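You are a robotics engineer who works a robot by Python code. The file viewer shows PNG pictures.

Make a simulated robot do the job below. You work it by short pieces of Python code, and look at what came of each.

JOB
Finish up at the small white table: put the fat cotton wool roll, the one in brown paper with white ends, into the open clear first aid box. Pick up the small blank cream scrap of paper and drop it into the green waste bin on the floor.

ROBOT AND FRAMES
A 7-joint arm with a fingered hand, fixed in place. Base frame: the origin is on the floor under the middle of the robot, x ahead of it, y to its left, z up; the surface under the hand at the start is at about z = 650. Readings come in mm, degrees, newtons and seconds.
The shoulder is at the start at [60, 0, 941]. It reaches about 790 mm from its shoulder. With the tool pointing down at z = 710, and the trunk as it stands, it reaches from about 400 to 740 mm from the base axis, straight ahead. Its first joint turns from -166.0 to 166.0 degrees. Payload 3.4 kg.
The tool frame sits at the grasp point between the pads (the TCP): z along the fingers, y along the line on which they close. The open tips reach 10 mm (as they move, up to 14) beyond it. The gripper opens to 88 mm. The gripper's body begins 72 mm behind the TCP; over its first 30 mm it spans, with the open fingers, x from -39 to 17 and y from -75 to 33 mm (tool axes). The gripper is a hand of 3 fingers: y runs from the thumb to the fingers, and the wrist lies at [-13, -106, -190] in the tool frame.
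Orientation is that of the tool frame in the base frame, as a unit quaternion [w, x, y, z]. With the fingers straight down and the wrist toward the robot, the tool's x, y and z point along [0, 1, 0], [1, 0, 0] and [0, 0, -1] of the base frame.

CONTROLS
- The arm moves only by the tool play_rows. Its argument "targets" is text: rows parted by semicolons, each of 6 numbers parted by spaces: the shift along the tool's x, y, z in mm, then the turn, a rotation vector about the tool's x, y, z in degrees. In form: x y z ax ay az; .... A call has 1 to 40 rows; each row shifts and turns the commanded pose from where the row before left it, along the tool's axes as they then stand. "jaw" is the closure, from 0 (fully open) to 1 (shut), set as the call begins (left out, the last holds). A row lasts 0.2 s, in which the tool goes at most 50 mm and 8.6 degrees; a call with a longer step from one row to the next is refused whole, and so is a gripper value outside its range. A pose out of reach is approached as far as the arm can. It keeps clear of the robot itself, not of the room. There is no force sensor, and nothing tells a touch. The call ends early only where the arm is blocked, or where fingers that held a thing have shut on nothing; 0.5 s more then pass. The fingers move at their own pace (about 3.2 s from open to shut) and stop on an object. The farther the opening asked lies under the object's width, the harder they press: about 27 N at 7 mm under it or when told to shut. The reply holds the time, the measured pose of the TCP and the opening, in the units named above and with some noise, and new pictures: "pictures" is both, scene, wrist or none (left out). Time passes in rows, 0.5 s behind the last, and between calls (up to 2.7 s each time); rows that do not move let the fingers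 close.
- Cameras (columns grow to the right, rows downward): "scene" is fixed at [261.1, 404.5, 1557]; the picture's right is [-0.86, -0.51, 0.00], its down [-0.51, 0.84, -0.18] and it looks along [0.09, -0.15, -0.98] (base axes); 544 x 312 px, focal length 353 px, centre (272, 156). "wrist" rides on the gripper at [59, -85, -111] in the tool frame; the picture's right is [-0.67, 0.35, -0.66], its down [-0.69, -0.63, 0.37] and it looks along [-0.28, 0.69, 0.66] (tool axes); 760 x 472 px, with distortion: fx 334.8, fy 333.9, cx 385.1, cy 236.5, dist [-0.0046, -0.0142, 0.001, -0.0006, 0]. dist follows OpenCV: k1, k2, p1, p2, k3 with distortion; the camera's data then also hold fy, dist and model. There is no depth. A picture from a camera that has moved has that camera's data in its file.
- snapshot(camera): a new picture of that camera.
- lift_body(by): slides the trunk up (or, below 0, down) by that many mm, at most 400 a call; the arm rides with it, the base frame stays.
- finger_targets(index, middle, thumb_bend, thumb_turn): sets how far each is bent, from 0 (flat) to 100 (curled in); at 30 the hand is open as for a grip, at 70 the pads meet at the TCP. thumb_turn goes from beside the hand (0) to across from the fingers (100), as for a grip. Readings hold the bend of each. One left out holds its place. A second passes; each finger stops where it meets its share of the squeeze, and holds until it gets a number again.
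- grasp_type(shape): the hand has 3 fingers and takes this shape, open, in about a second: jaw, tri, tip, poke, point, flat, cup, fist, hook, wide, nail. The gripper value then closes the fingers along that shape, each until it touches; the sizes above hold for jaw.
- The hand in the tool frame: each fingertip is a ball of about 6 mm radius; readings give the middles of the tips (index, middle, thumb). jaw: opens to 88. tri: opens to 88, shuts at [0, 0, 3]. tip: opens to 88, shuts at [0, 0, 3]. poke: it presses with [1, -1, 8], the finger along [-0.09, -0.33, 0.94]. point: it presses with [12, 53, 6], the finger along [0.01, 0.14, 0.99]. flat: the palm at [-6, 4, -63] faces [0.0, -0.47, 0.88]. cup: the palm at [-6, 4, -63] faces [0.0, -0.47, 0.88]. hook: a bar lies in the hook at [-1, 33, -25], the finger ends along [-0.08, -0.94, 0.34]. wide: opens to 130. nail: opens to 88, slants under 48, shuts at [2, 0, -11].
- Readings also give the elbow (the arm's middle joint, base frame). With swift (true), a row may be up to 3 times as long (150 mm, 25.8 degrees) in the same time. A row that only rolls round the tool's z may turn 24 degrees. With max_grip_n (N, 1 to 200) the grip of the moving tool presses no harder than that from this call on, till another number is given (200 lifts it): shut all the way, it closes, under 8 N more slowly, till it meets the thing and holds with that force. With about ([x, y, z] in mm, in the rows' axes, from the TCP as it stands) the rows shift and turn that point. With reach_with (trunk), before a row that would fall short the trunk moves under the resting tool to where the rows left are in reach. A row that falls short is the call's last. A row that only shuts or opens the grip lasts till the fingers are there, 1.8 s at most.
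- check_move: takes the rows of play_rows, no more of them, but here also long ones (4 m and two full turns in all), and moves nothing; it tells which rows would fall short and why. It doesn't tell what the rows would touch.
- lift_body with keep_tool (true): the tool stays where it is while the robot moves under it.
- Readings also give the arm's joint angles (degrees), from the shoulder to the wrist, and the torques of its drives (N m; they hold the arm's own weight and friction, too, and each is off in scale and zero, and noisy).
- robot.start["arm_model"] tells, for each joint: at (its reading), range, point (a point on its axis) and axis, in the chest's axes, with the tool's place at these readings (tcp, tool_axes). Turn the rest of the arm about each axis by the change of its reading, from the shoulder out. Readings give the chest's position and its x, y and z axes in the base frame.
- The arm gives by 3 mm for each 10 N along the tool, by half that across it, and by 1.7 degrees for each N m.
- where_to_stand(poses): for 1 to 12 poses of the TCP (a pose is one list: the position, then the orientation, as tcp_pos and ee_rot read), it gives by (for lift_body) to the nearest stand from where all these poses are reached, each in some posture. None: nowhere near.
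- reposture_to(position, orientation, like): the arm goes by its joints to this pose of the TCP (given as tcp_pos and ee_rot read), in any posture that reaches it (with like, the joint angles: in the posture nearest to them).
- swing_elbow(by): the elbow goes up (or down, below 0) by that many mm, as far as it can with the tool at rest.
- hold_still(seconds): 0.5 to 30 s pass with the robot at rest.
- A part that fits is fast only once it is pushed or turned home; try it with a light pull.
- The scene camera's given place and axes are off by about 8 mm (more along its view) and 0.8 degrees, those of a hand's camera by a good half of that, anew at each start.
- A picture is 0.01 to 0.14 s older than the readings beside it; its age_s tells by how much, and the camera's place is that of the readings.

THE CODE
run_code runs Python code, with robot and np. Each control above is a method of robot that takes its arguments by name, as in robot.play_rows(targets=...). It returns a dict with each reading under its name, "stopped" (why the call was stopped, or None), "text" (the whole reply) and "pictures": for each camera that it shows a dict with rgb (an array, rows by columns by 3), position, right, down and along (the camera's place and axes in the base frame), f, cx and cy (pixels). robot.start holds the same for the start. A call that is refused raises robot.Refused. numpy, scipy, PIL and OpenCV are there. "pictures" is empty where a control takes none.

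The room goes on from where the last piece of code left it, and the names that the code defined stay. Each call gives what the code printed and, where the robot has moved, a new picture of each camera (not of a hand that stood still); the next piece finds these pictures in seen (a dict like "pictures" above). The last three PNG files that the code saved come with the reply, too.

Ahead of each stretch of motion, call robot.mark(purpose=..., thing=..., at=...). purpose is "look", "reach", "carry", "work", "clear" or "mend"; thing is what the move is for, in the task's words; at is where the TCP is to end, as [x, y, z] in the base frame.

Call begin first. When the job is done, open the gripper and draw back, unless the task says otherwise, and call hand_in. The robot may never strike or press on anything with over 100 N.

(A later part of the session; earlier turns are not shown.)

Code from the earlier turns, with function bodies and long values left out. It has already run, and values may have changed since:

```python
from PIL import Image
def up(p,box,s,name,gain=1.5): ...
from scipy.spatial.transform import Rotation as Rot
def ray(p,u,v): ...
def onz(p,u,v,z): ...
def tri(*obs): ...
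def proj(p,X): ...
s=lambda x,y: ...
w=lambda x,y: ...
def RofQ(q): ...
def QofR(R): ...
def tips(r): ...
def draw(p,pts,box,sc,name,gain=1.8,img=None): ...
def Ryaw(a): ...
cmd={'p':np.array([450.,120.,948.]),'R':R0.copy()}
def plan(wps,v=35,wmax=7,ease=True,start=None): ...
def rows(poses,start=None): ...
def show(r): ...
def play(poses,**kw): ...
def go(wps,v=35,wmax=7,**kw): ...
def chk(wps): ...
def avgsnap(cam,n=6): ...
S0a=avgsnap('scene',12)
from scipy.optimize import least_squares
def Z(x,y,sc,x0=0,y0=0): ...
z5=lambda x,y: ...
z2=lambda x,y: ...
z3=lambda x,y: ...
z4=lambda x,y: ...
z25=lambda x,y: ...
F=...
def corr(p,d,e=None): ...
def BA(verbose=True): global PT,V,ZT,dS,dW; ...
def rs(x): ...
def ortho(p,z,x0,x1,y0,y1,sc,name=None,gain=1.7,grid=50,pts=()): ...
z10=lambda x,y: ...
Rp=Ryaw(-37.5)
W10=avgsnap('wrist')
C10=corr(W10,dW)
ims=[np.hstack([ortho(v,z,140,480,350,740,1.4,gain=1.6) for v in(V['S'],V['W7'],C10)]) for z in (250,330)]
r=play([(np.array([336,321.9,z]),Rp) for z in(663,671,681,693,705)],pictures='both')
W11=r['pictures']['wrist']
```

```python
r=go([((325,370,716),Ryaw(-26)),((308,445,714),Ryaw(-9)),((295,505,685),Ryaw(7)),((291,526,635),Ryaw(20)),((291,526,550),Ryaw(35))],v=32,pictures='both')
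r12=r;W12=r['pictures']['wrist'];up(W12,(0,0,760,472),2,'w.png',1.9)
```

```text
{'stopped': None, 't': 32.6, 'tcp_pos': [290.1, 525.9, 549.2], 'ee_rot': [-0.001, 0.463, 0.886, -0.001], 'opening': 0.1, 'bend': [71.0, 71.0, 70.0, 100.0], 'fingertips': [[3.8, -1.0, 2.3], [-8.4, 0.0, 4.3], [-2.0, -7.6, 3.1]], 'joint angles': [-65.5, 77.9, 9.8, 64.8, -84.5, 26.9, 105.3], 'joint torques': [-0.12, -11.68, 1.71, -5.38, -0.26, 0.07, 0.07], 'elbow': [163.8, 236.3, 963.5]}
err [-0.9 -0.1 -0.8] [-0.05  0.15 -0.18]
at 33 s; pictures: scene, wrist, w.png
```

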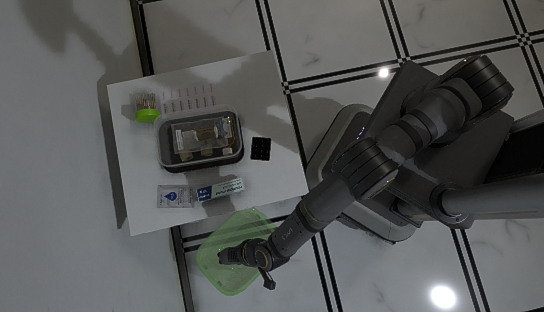

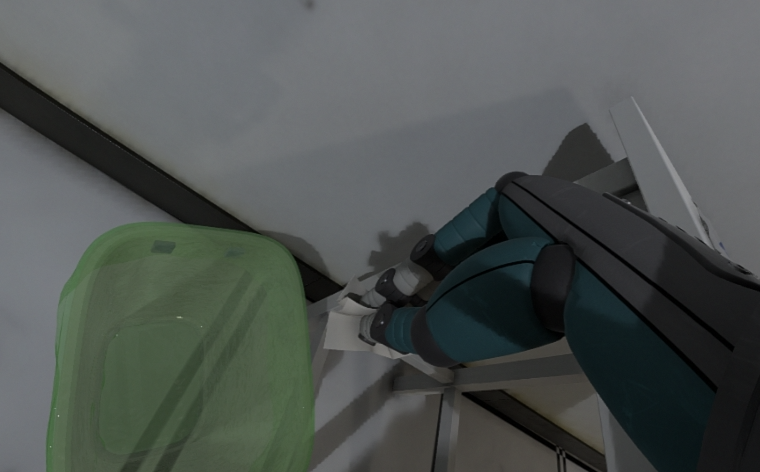

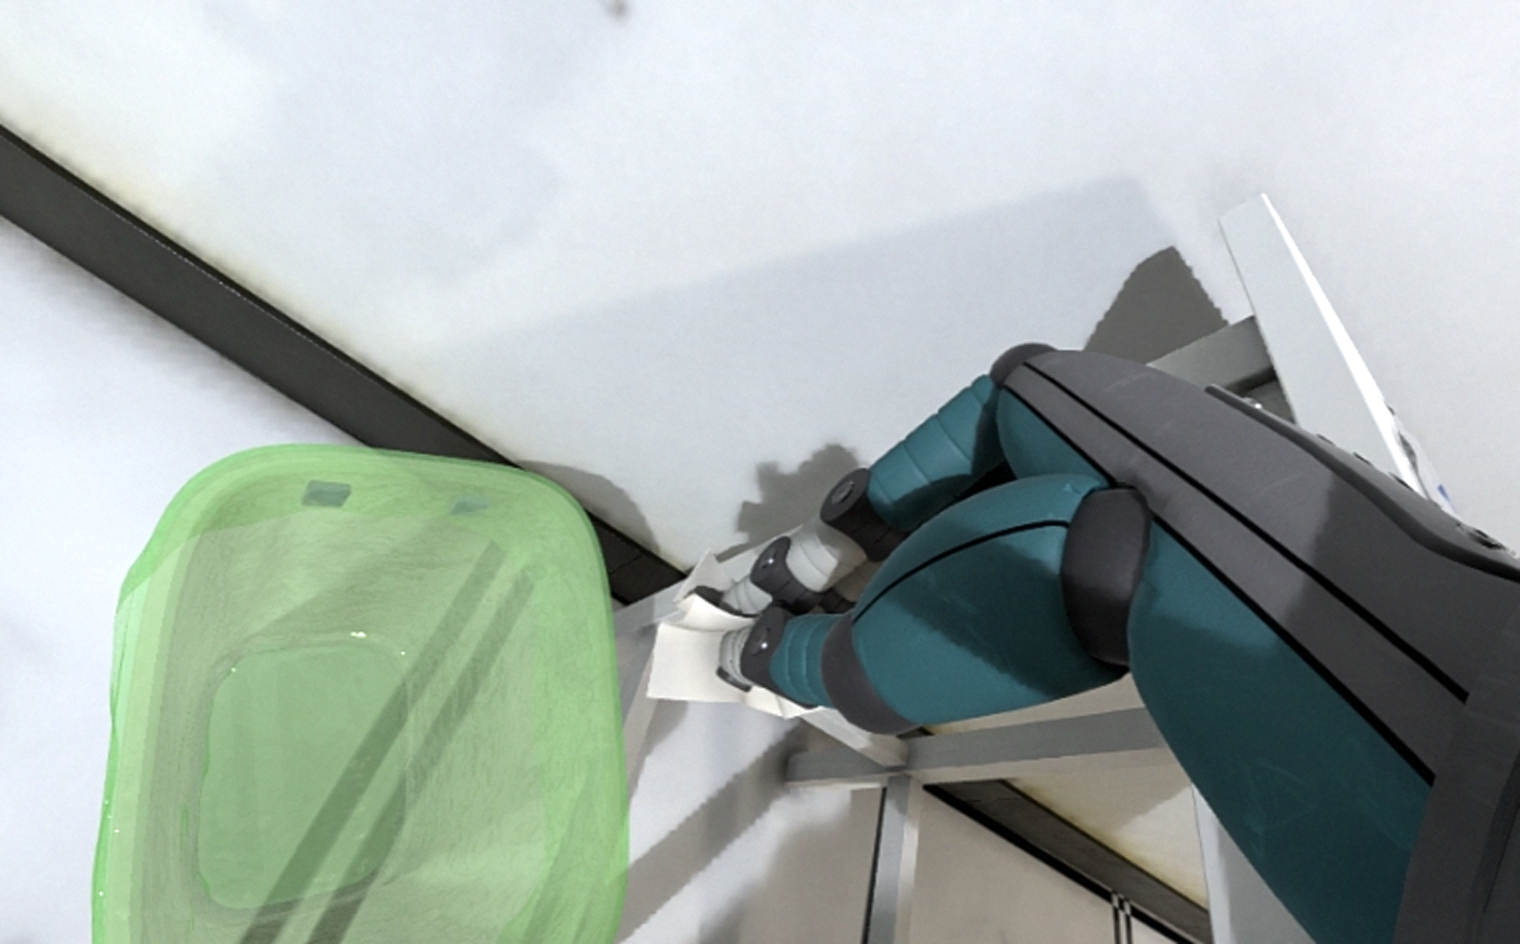

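```python
C12=corr(W12,dW)
print(tri((V['S'],*z4(518,1014)),(C12,*z2(327,493))),tri((V['S'],*z4(462,949)),(C12,*z2(468,505))))
ims=[np.hstack([ortho(v,z,140,480,350,740,1.4,gain=1.6,pts=[(290,526)]) for v in(V['S'],C12)]) for z in (345,375)]
Image.fromarray(np.vstack(ims)).save('a.png')
wr=np.array(r12['tcp_pos'])+RofQ(r12['ee_rot'])@[-13,-106,-190];el=np.array(r12['elbow'])
c4=onz(V['S'],*z4(875,655),ZT);c3=onz(V['S'],*z4(165,824),ZT);c1=PT['c1']
edge=np.vstack([np.linspace(c4,c3,200),np.linspace(c4,c1,200)])
print(c4,c3,wr,el)
for dz in (0,100,130,160):
    seg=np.linspace(el,wr,50)-[0,0,dz]
    print(dz,np.linalg.norm(seg[:,None]-edge[None],axis=2).min())
for z in (650,700,760): print(onz(V['S'],*z3(1035,495),z),onz(V['S'],*z3(1222,182),z))
```

```text
(array([295.6, 674.5, 234.7]), [0.3, 0.3]) (array([368.4, 652.6, 241.3]), [0.8, 0.8])
[206.43 284.46 651.75] [530.18 608.63 651.75] [211.01 454.86 739.47] [163.8 236.3 963.5]
0 146.37296343276265
100 97.25857120978858
130 82.99617144985618
160 68.73996865883255
[164.01 170.42 650.  ] [ 161.61 -173.6   650.  ]
[168.62 182.91 700.  ] [ 166.35 -142.15  700.  ]
[174.15 197.9  760.  ] [ 172.03 -104.41  760.  ]
at 33 s; pictures: a.png
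```

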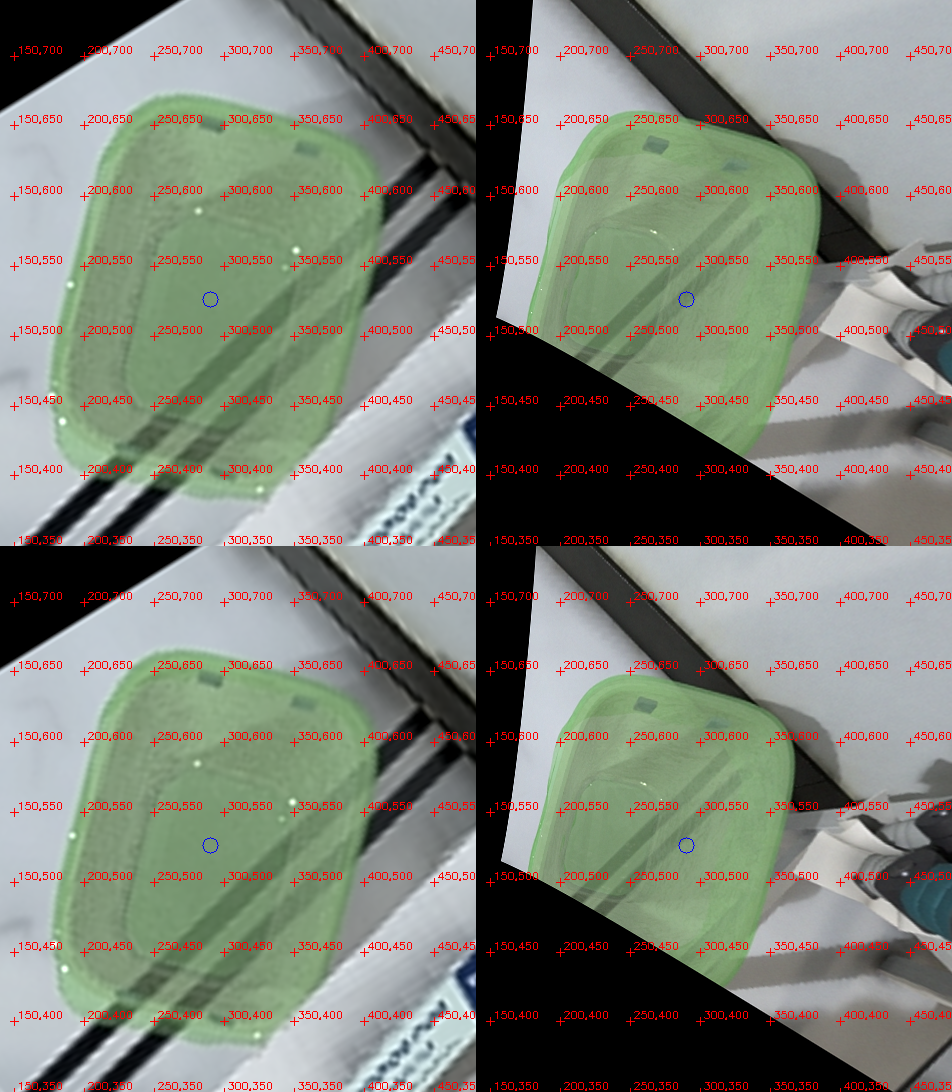

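```python
am=robot.start['arm_model']
def fk(q,chest):
    P=np.array(am['point']+[am['tcp']],float);A=np.array(am['axis'],float);R=np.array(am['tool_axes']).T
    for i in range(7):
        M=Rot.from_rotvec(A[i]/np.linalg.norm(A[i])*np.radians(q[i]-am['at'][i])).as_matrix()
        P[i+1:]=(P[i+1:]-P[i])@M.T+P[i];A[i+1:]=A[i+1:]@M.T;R=M@R
    return P+chest,A,R
slab=np.vstack([edge,edge-[0,0,15],edge-[0,0,35]])
def clear(q,chest):
    P,A,R=fk(q,np.array(chest,float))
    segs=dict(upper=(P[1],P[3]),elbow=(P[3]-45*A[3],P[3]+45*A[3]),e2f=(P[3],P[4]),fore=(P[4],P[5]),hand=(P[5],P[7]))
    return {k:int(np.linalg.norm(np.linspace(a,b,30)[:,None]-slab[None],axis=2).min()) for k,(a,b) in segs.items()}
def ik(p,R,q0,chest):
    f=lambda q:(lambda P,A,M:np.r_[P[7]-p,300*Rot.from_matrix(M.T@R).as_rotvec(),.02*(q-q0)])(*fk(q,chest))
    o=least_squares(f,q0);return o.x,np.linalg.norm(o.fun[:6])
q0=np.array(r12['joint angles']);ch=np.array(r12['chest position'])
print(fk(q0,ch)[0])
for dz in(130,160,190,220): print(549-dz,clear(q0,ch-[0,0,dz]))
def Rt(yw,t): return Ryaw(yw)@Rot.from_euler('x',-t,degrees=True).as_matrix()
for yw,t,z in[(35,0,520),(30,15,530),(30,15,560),(30,25,540),(30,25,570)]:
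    q,e=ik(np.array([295,537,z]),Rt(yw,t),q0,ch)
    print(yw,t,z,q,round(e,1),Rt(yw,t)[:,2],fk(q,ch)[0][[3,5]].tolist().__len__())
    for zz in(380,350,320): print('   ',zz,clear(q,ch-[0,0,z-zz]))
up(seen['scene'] if 'scene' in seen else r12['pictures']['scene'],(180,40,544,312),3.5,'s.png',2)
```

```text
[[ 60.1    0.7  788.4 ]
 [ 60.19   0.61 941.9 ]
 [ 91.89  70.15 958.35]
 [163.38 241.13 963.61]
 [187.89 325.87 906.39]
 [211.03 455.43 741.12]
 [245.43 479.77 685.25]
 [290.06 527.15 551.41]]
419 {'upper': 191, 'elbow': 179, 'e2f': 131, 'fore': 90, 'hand': 117}
389 {'upper': 163, 'elbow': 150, 'e2f': 103, 'fore': 77, 'hand': 122}
359 {'upper': 136, 'elbow': 122, 'e2f': 77, 'fore': 65, 'hand': 134}
329 {'upper': 110, 'elbow': 95, 'e2f': 54, 'fore': 52, 'hand': 151}
35 0 520 [-65.23  87.33  11.91  52.66 -81.88  28.12  98.95] 0.0 [ 0.  0. -1.] 2
    380 {'upper': 142, 'elbow': 127, 'e2f': 87, 'fore': 71, 'hand': 130}
    350 {'upper': 116, 'elbow': 100, 'e2f': 62, 'fore': 58, 'hand': 144}
    320 {'upper': 92, 'elbow': 74, 'e2f': 43, 'fore': 45, 'hand': 162}
30 15 530 [ -75.33   86.17    1.46   60.18 -102.41   36.22  136.03] 0.0 [ 0.22  0.13 -0.97] 2
    380 {'upper': 150, 'elbow': 134, 'e2f': 99, 'fore': 95, 'hand': 164}
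    350 {'upper': 127, 'elbow': 107, 'e2f': 84, 'fore': 85, 'hand': 180}
    320 {'upper': 107, 'elbow': 83, 'e2f': 74, 'fore': 79, 'hand': 200}
30 15 560 [ -74.64   79.61    2.41   66.8  -103.1    36.78  135.89] 0.0 [ 0.22  0.13 -0.97] 2
    380 {'upper': 149, 'elbow': 133, 'e2f': 98, 'fore': 93, 'hand': 164}
    350 {'upper': 125, 'elbow': 106, 'e2f': 82, 'fore': 83, 'hand': 180}
    320 {'upper': 105, 'elbow': 82, 'e2f': 72, 'fore': 78, 'hand': 200}
30 25 540 [ -78.98   87.44   -0.69   62.7  -111.87   45.37  148.73] 0.0 [ 0.37  0.21 -0.91] 2
    380 {'upper': 146, 'elbow': 125, 'e2f': 102, 'fore': 100, 'hand': 185}
    350 {'upper': 126, 'elbow': 100, 'e2f': 92, 'fore': 94, 'hand': 204}
    320 {'upper': 110, 'elbow': 79, 'e2f': 88, 'fore': 94, 'hand': 225}
30 25 570 [ -77.97   80.76    0.8    69.57 -113.19   46.23  148.52] 0.0 [ 0.37  0.21 -0.91] 2
    380 {'upper': 144, 'elbow': 123, 'e2f': 99, 'fore': 98, 'hand': 185}
    350 {'upper': 123, 'elbow': 98, 'e2f': 90, 'fore': 92, 'hand': 204}
    320 {'upper': 107, 'elbow': 76, 'e2f': 85, 'fore': 91, 'hand': 225}
at 33 s; pictures: s.png
```

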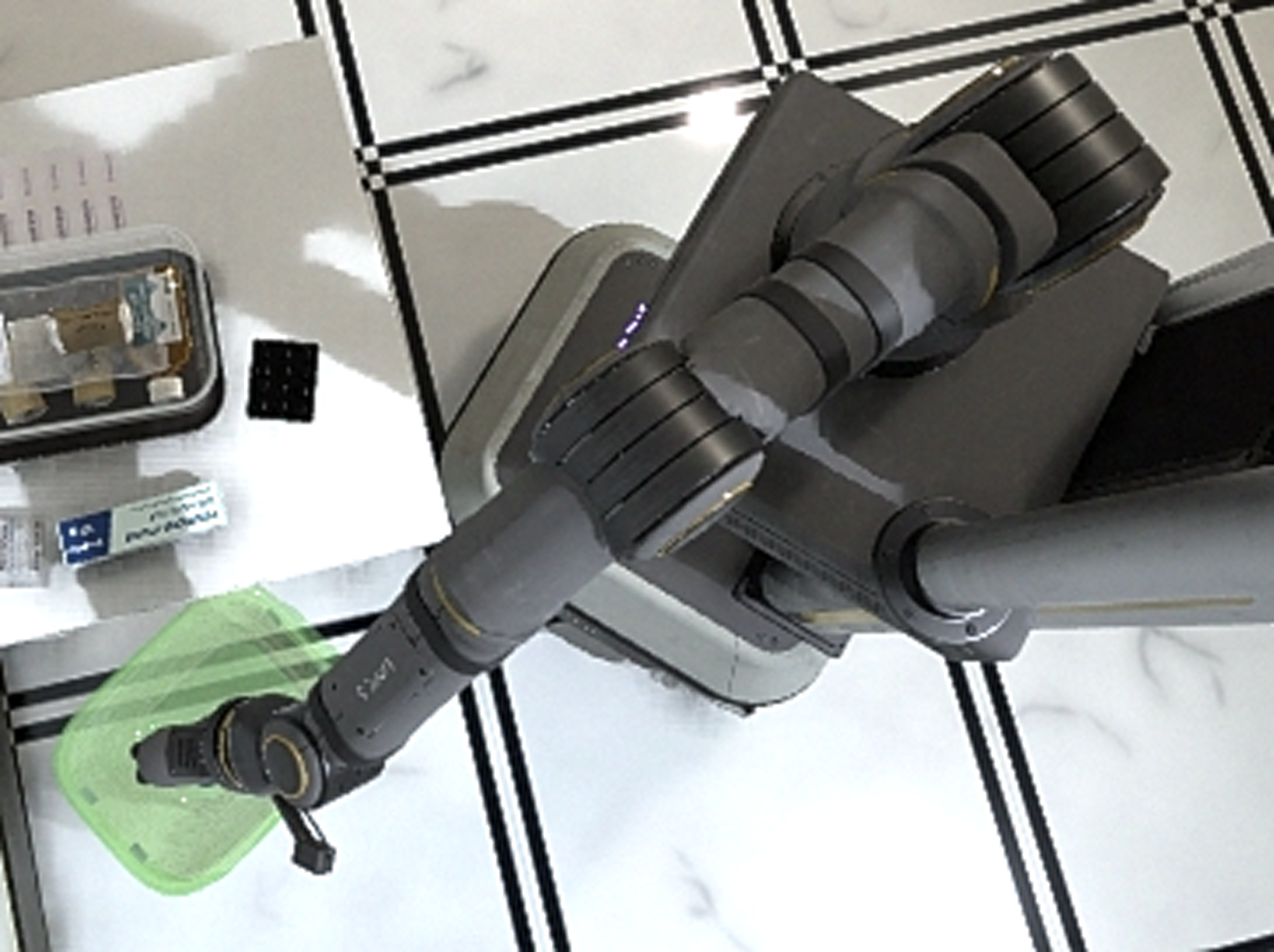

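```python
robot.mark(purpose='carry',thing='cream scrap of paper',at=[295,537,340])
r=go([((295,537,530),Rt(30,15))],v=25,wmax=6)
q=np.array(r['joint angles']);ch=np.array(r['chest position'])
best=0
for dz in range(100,200,10):
    c=clear(q,ch-[0,0,dz])
    if min(c['e2f'],c['fore'])>=74 and c['elbow']>=90: best=dz
print(best,clear(q,ch-[0,0,best]))
if best>=150:
    r=robot.lift_body(by=-best);show(r);cmd['p']=cmd['p']-[0,0,best]
    print(r['chest position'])
```

```text
{'stopped': None, 't': 34.1, 'tcp_pos': [294.2, 536.2, 530.6], 'ee_rot': [0.065, 0.494, 0.86, 0.112], 'opening': 0.1, 'bend': [71.0, 71.0, 70.0, 100.0], 'fingertips': [[3.8, -1.0, 2.3], [-8.4, 0.0, 4.3], [-2.0, -7.6, 3.1]], 'joint angles': [-77.1, 85.5, -1.5, 61.0, -100.4, 34.5, 137.0], 'joint torques': [-0.1, -11.63, 0.04, -5.78, -0.27, 0.49, 0.06], 'elbow': [122.9, 254.5, 926.8]}
err [-0.8 -0.8  0.6] [-0.12  0.07  0.24]
190 {'upper': 125, 'elbow': 105, 'e2f': 86, 'fore': 87, 'hand': 185}
{'stopped': None, 't': 36.8, 'tcp_pos': [296.5, 536.1, 340.5], 'ee_rot': [0.065, 0.494, 0.86, 0.112], 'opening': 0.1, 'bend': [71.0, 71.0, 70.0, 100.0], 'fingertips': [[3.8, -1.0, 2.3], [-8.4, 0.0, 4.3], [-2.0, -7.6, 3.1]], 'joint angles': [-75.9, 85.8, 0.4, 60.6, -102.0, 35.4, 136.4], 'joint torques': [0.48, -11.57, 0.75, -5.55, -0.29, 0.51, -0.01], 'elbow': [125.2, 254.8, 738.5]}
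[-1.4, 1.2, 752.1]
at 37 s; pictures: scene, wrist
```

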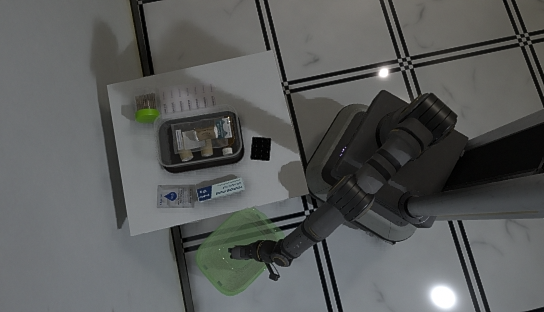

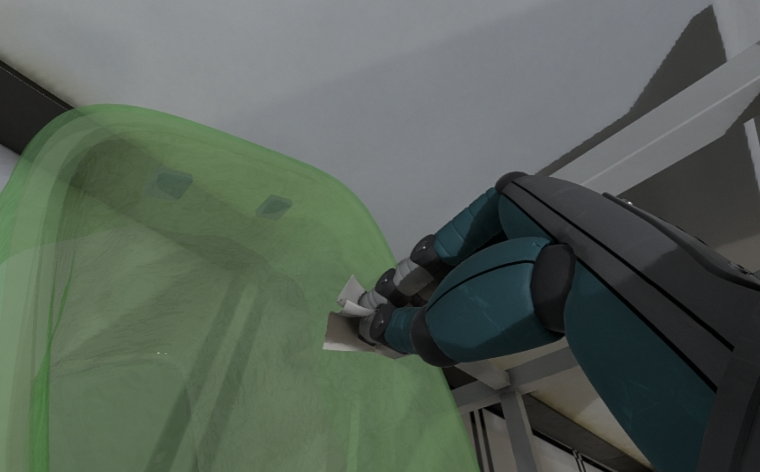

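```python
robot.mark(purpose='clear',thing='cream scrap of paper',at=[295,537,340])
r=play([(cmd['p'],cmd['R'])],jaw=0,pictures='both')
W13=avgsnap('wrist');S13=avgsnap('scene')
up(W13,(0,0,760,472),2,'w.png',1.9);up(S13,(180,190,320,312),7,'s.png',1.6)
```

```text
{'stopped': None, 't': 38.1, 'tcp_pos': [295.8, 537.0, 339.6], 'ee_rot': [0.065, 0.494, 0.86, 0.112], 'opening': 86.6, 'bend': [33.0, 31.0, 33.0, 97.0], 'fingertips': [[4.9, 46.0, 3.1], [-9.4, 49.1, 2.6], [0.1, -49.0, 1.3]], 'joint angles': [-75.8, 86.0, 0.5, 60.4, -102.0, 35.5, 136.4], 'joint torques': [0.15, -11.85, 0.63, -5.49, -0.21, 0.46, 0.04], 'elbow': [124.8, 252.7, 736.4]}
err [ 0.8  0.  -0.4] [-0.12  0.07  0.24]
at 39 s; pictures: scene, wrist, w.png, s.png
```

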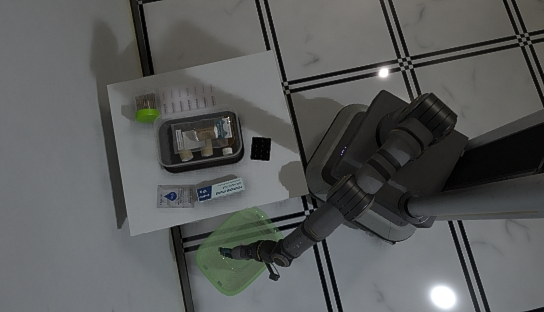

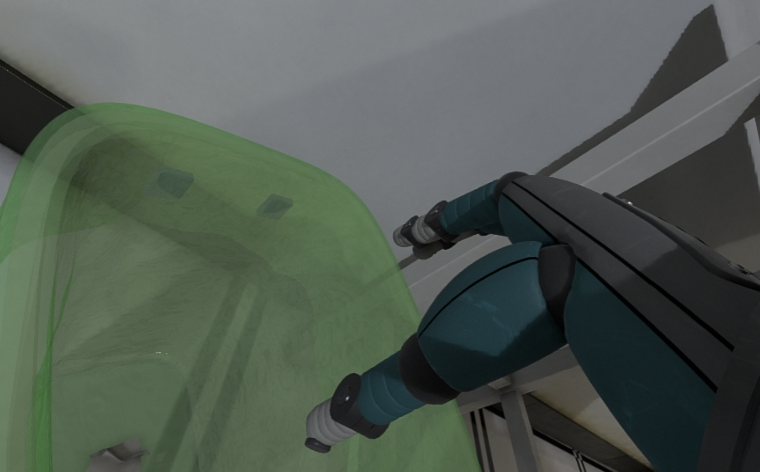

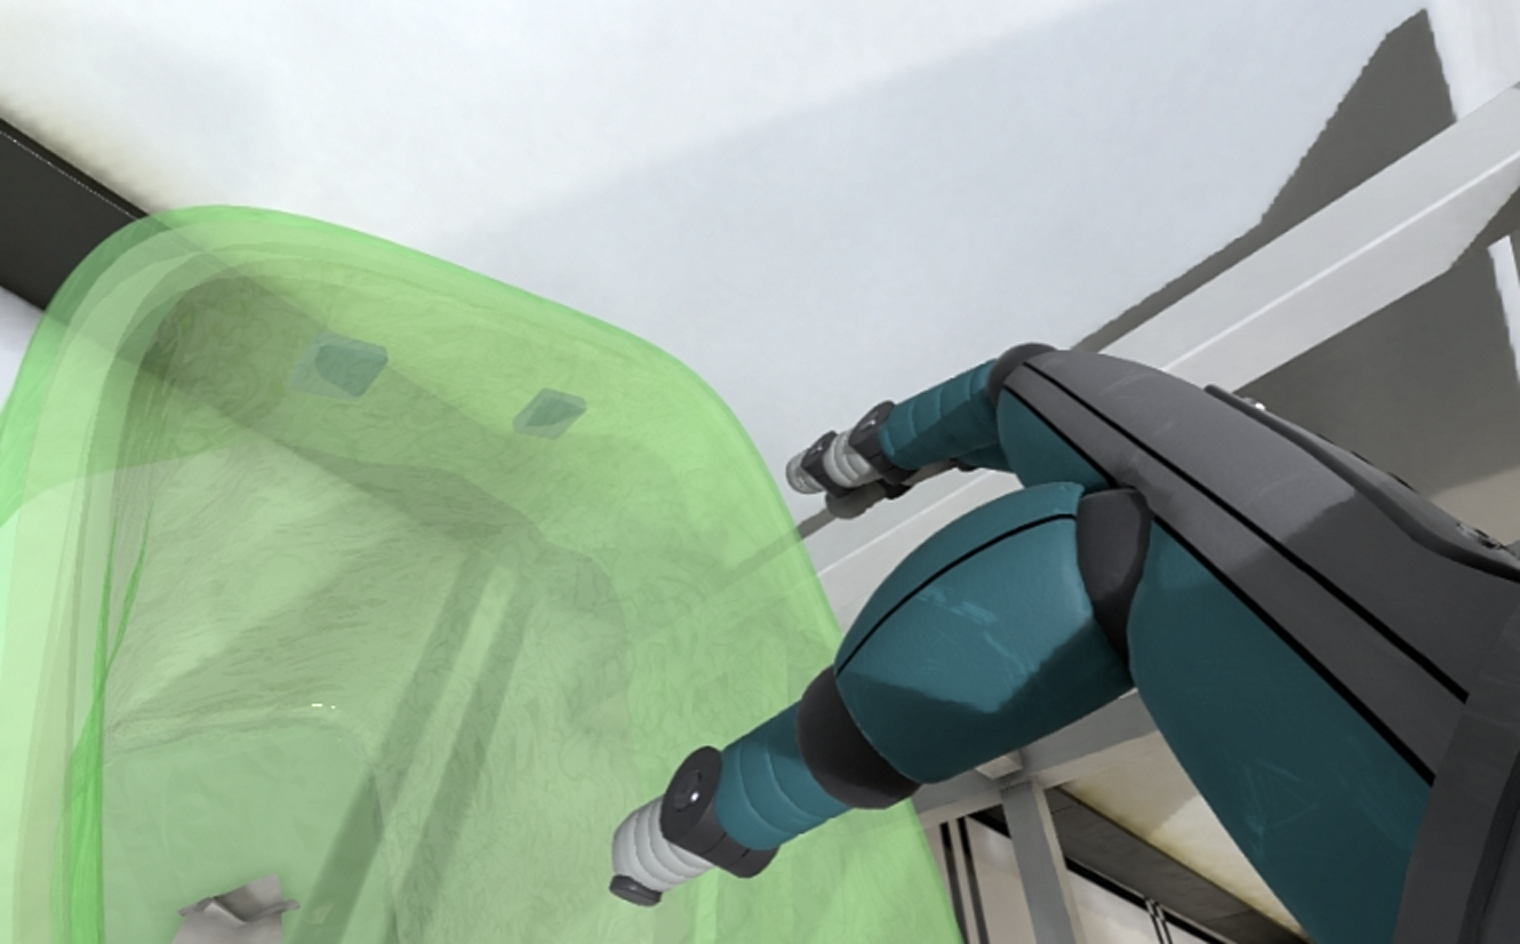

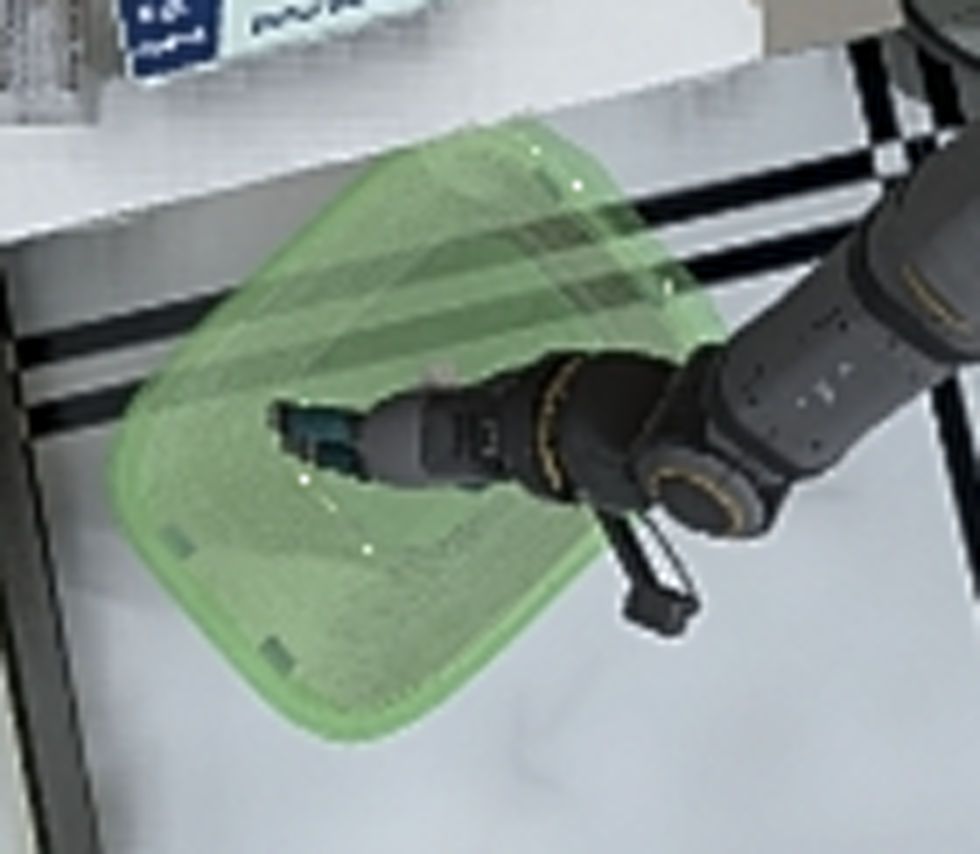

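```python
robot.mark(purpose='clear',thing='green waste bin',at=[295,537,530])
r=robot.lift_body(by=190);show(r);cmd['p']=cmd['p']+[0,0,190]
W14=avgsnap('wrist');S14=avgsnap('scene',10)
up(np.hstack([S0a['rgb'][40:305,100:320],S14['rgb'][40:305,100:320]]),(0,0,440,265),4,'s.png',1.6)
up(W14,(0,150,450,472),3,'w.png',1.9)
```

```text
{'stopped': None, 't': 41.5, 'tcp_pos': [295.1, 536.9, 528.0], 'ee_rot': [0.065, 0.494, 0.86, 0.112], 'opening': 86.6, 'bend': [33.0, 31.0, 33.0, 97.0], 'fingertips': [[4.9, 46.0, 3.1], [-9.4, 49.1, 2.6], [0.1, -49.0, 1.3]], 'joint angles': [-75.8, 86.2, 0.5, 60.2, -102.0, 35.5, 136.4], 'joint torques': [0.2, -12.17, 0.86, -5.16, -0.13, 0.44, 0.01], 'elbow': [124.1, 252.9, 926.8]}
at 41 s; pictures: scene, wrist, s.png, w.png
```

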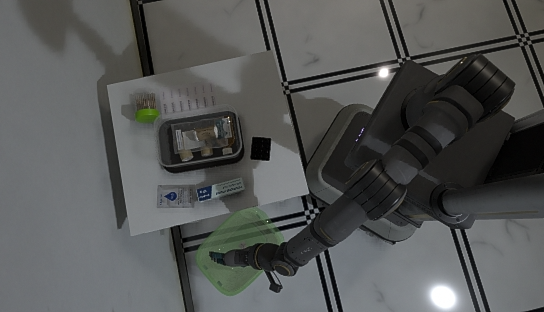

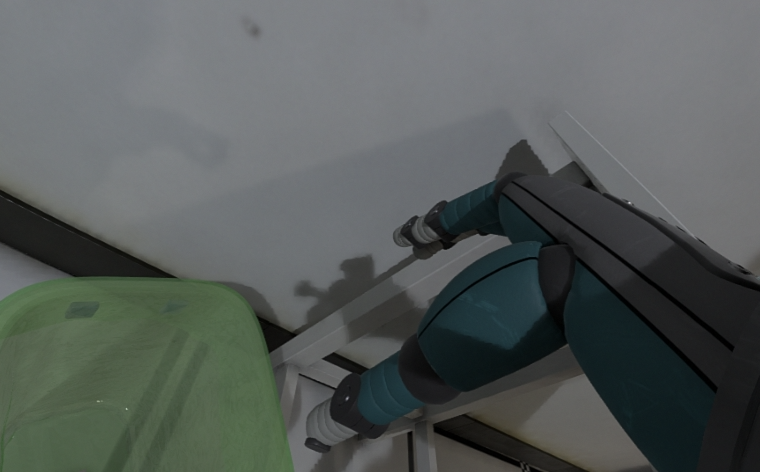

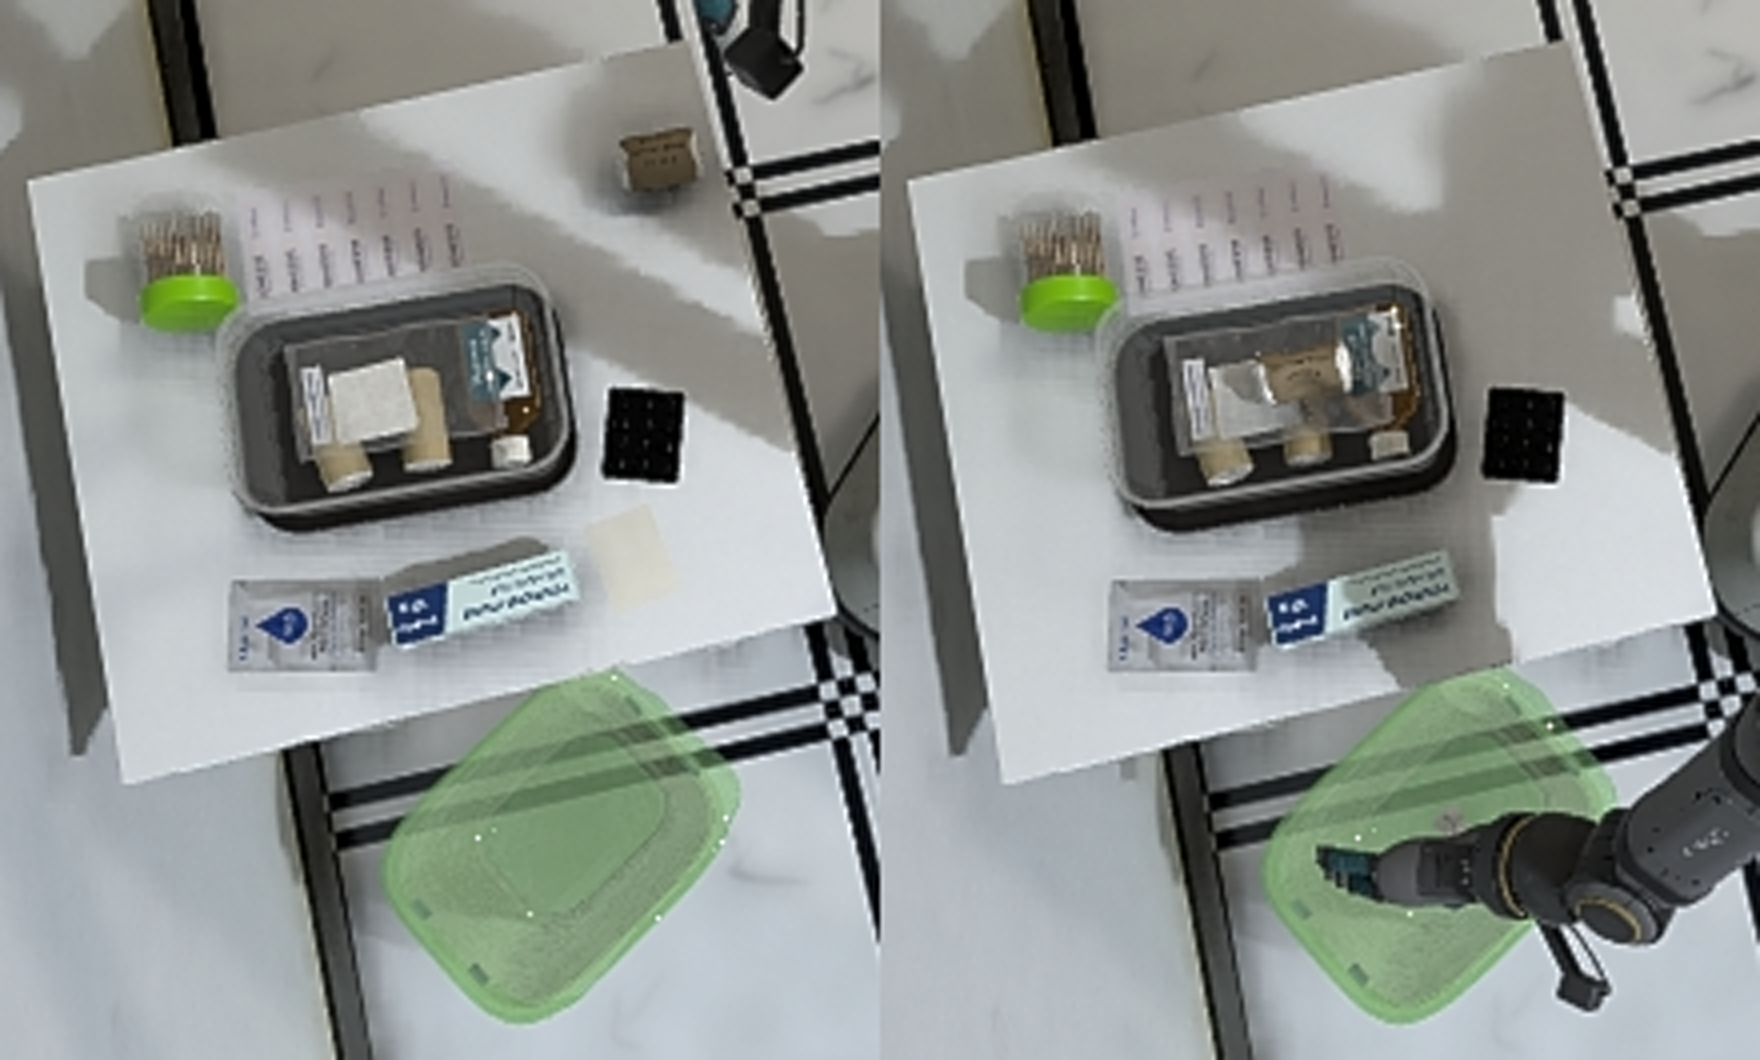

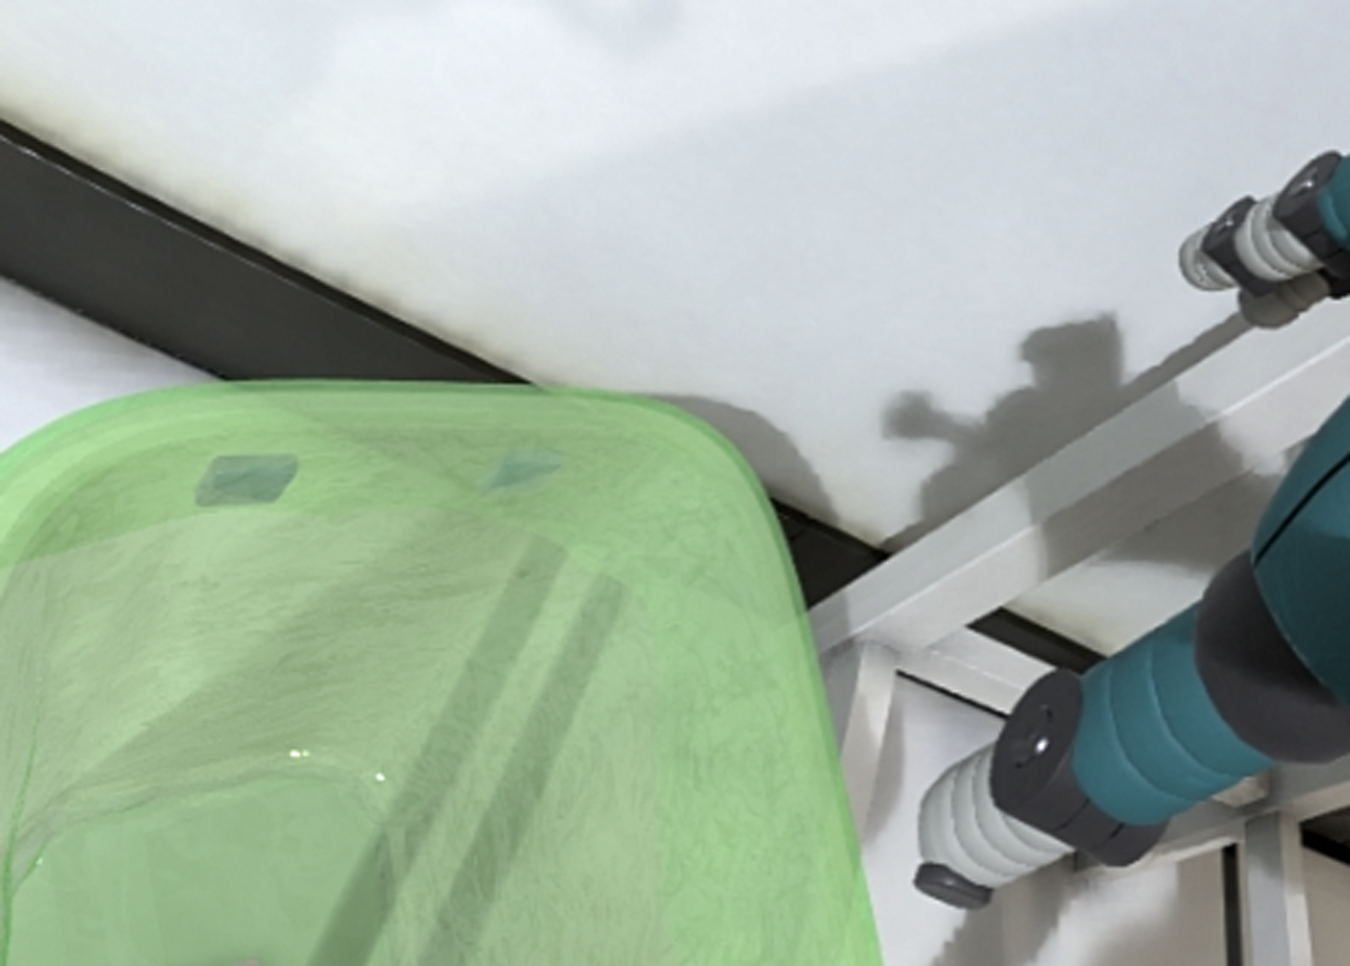

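Request:
hand_in()

```text
Handed in.
```

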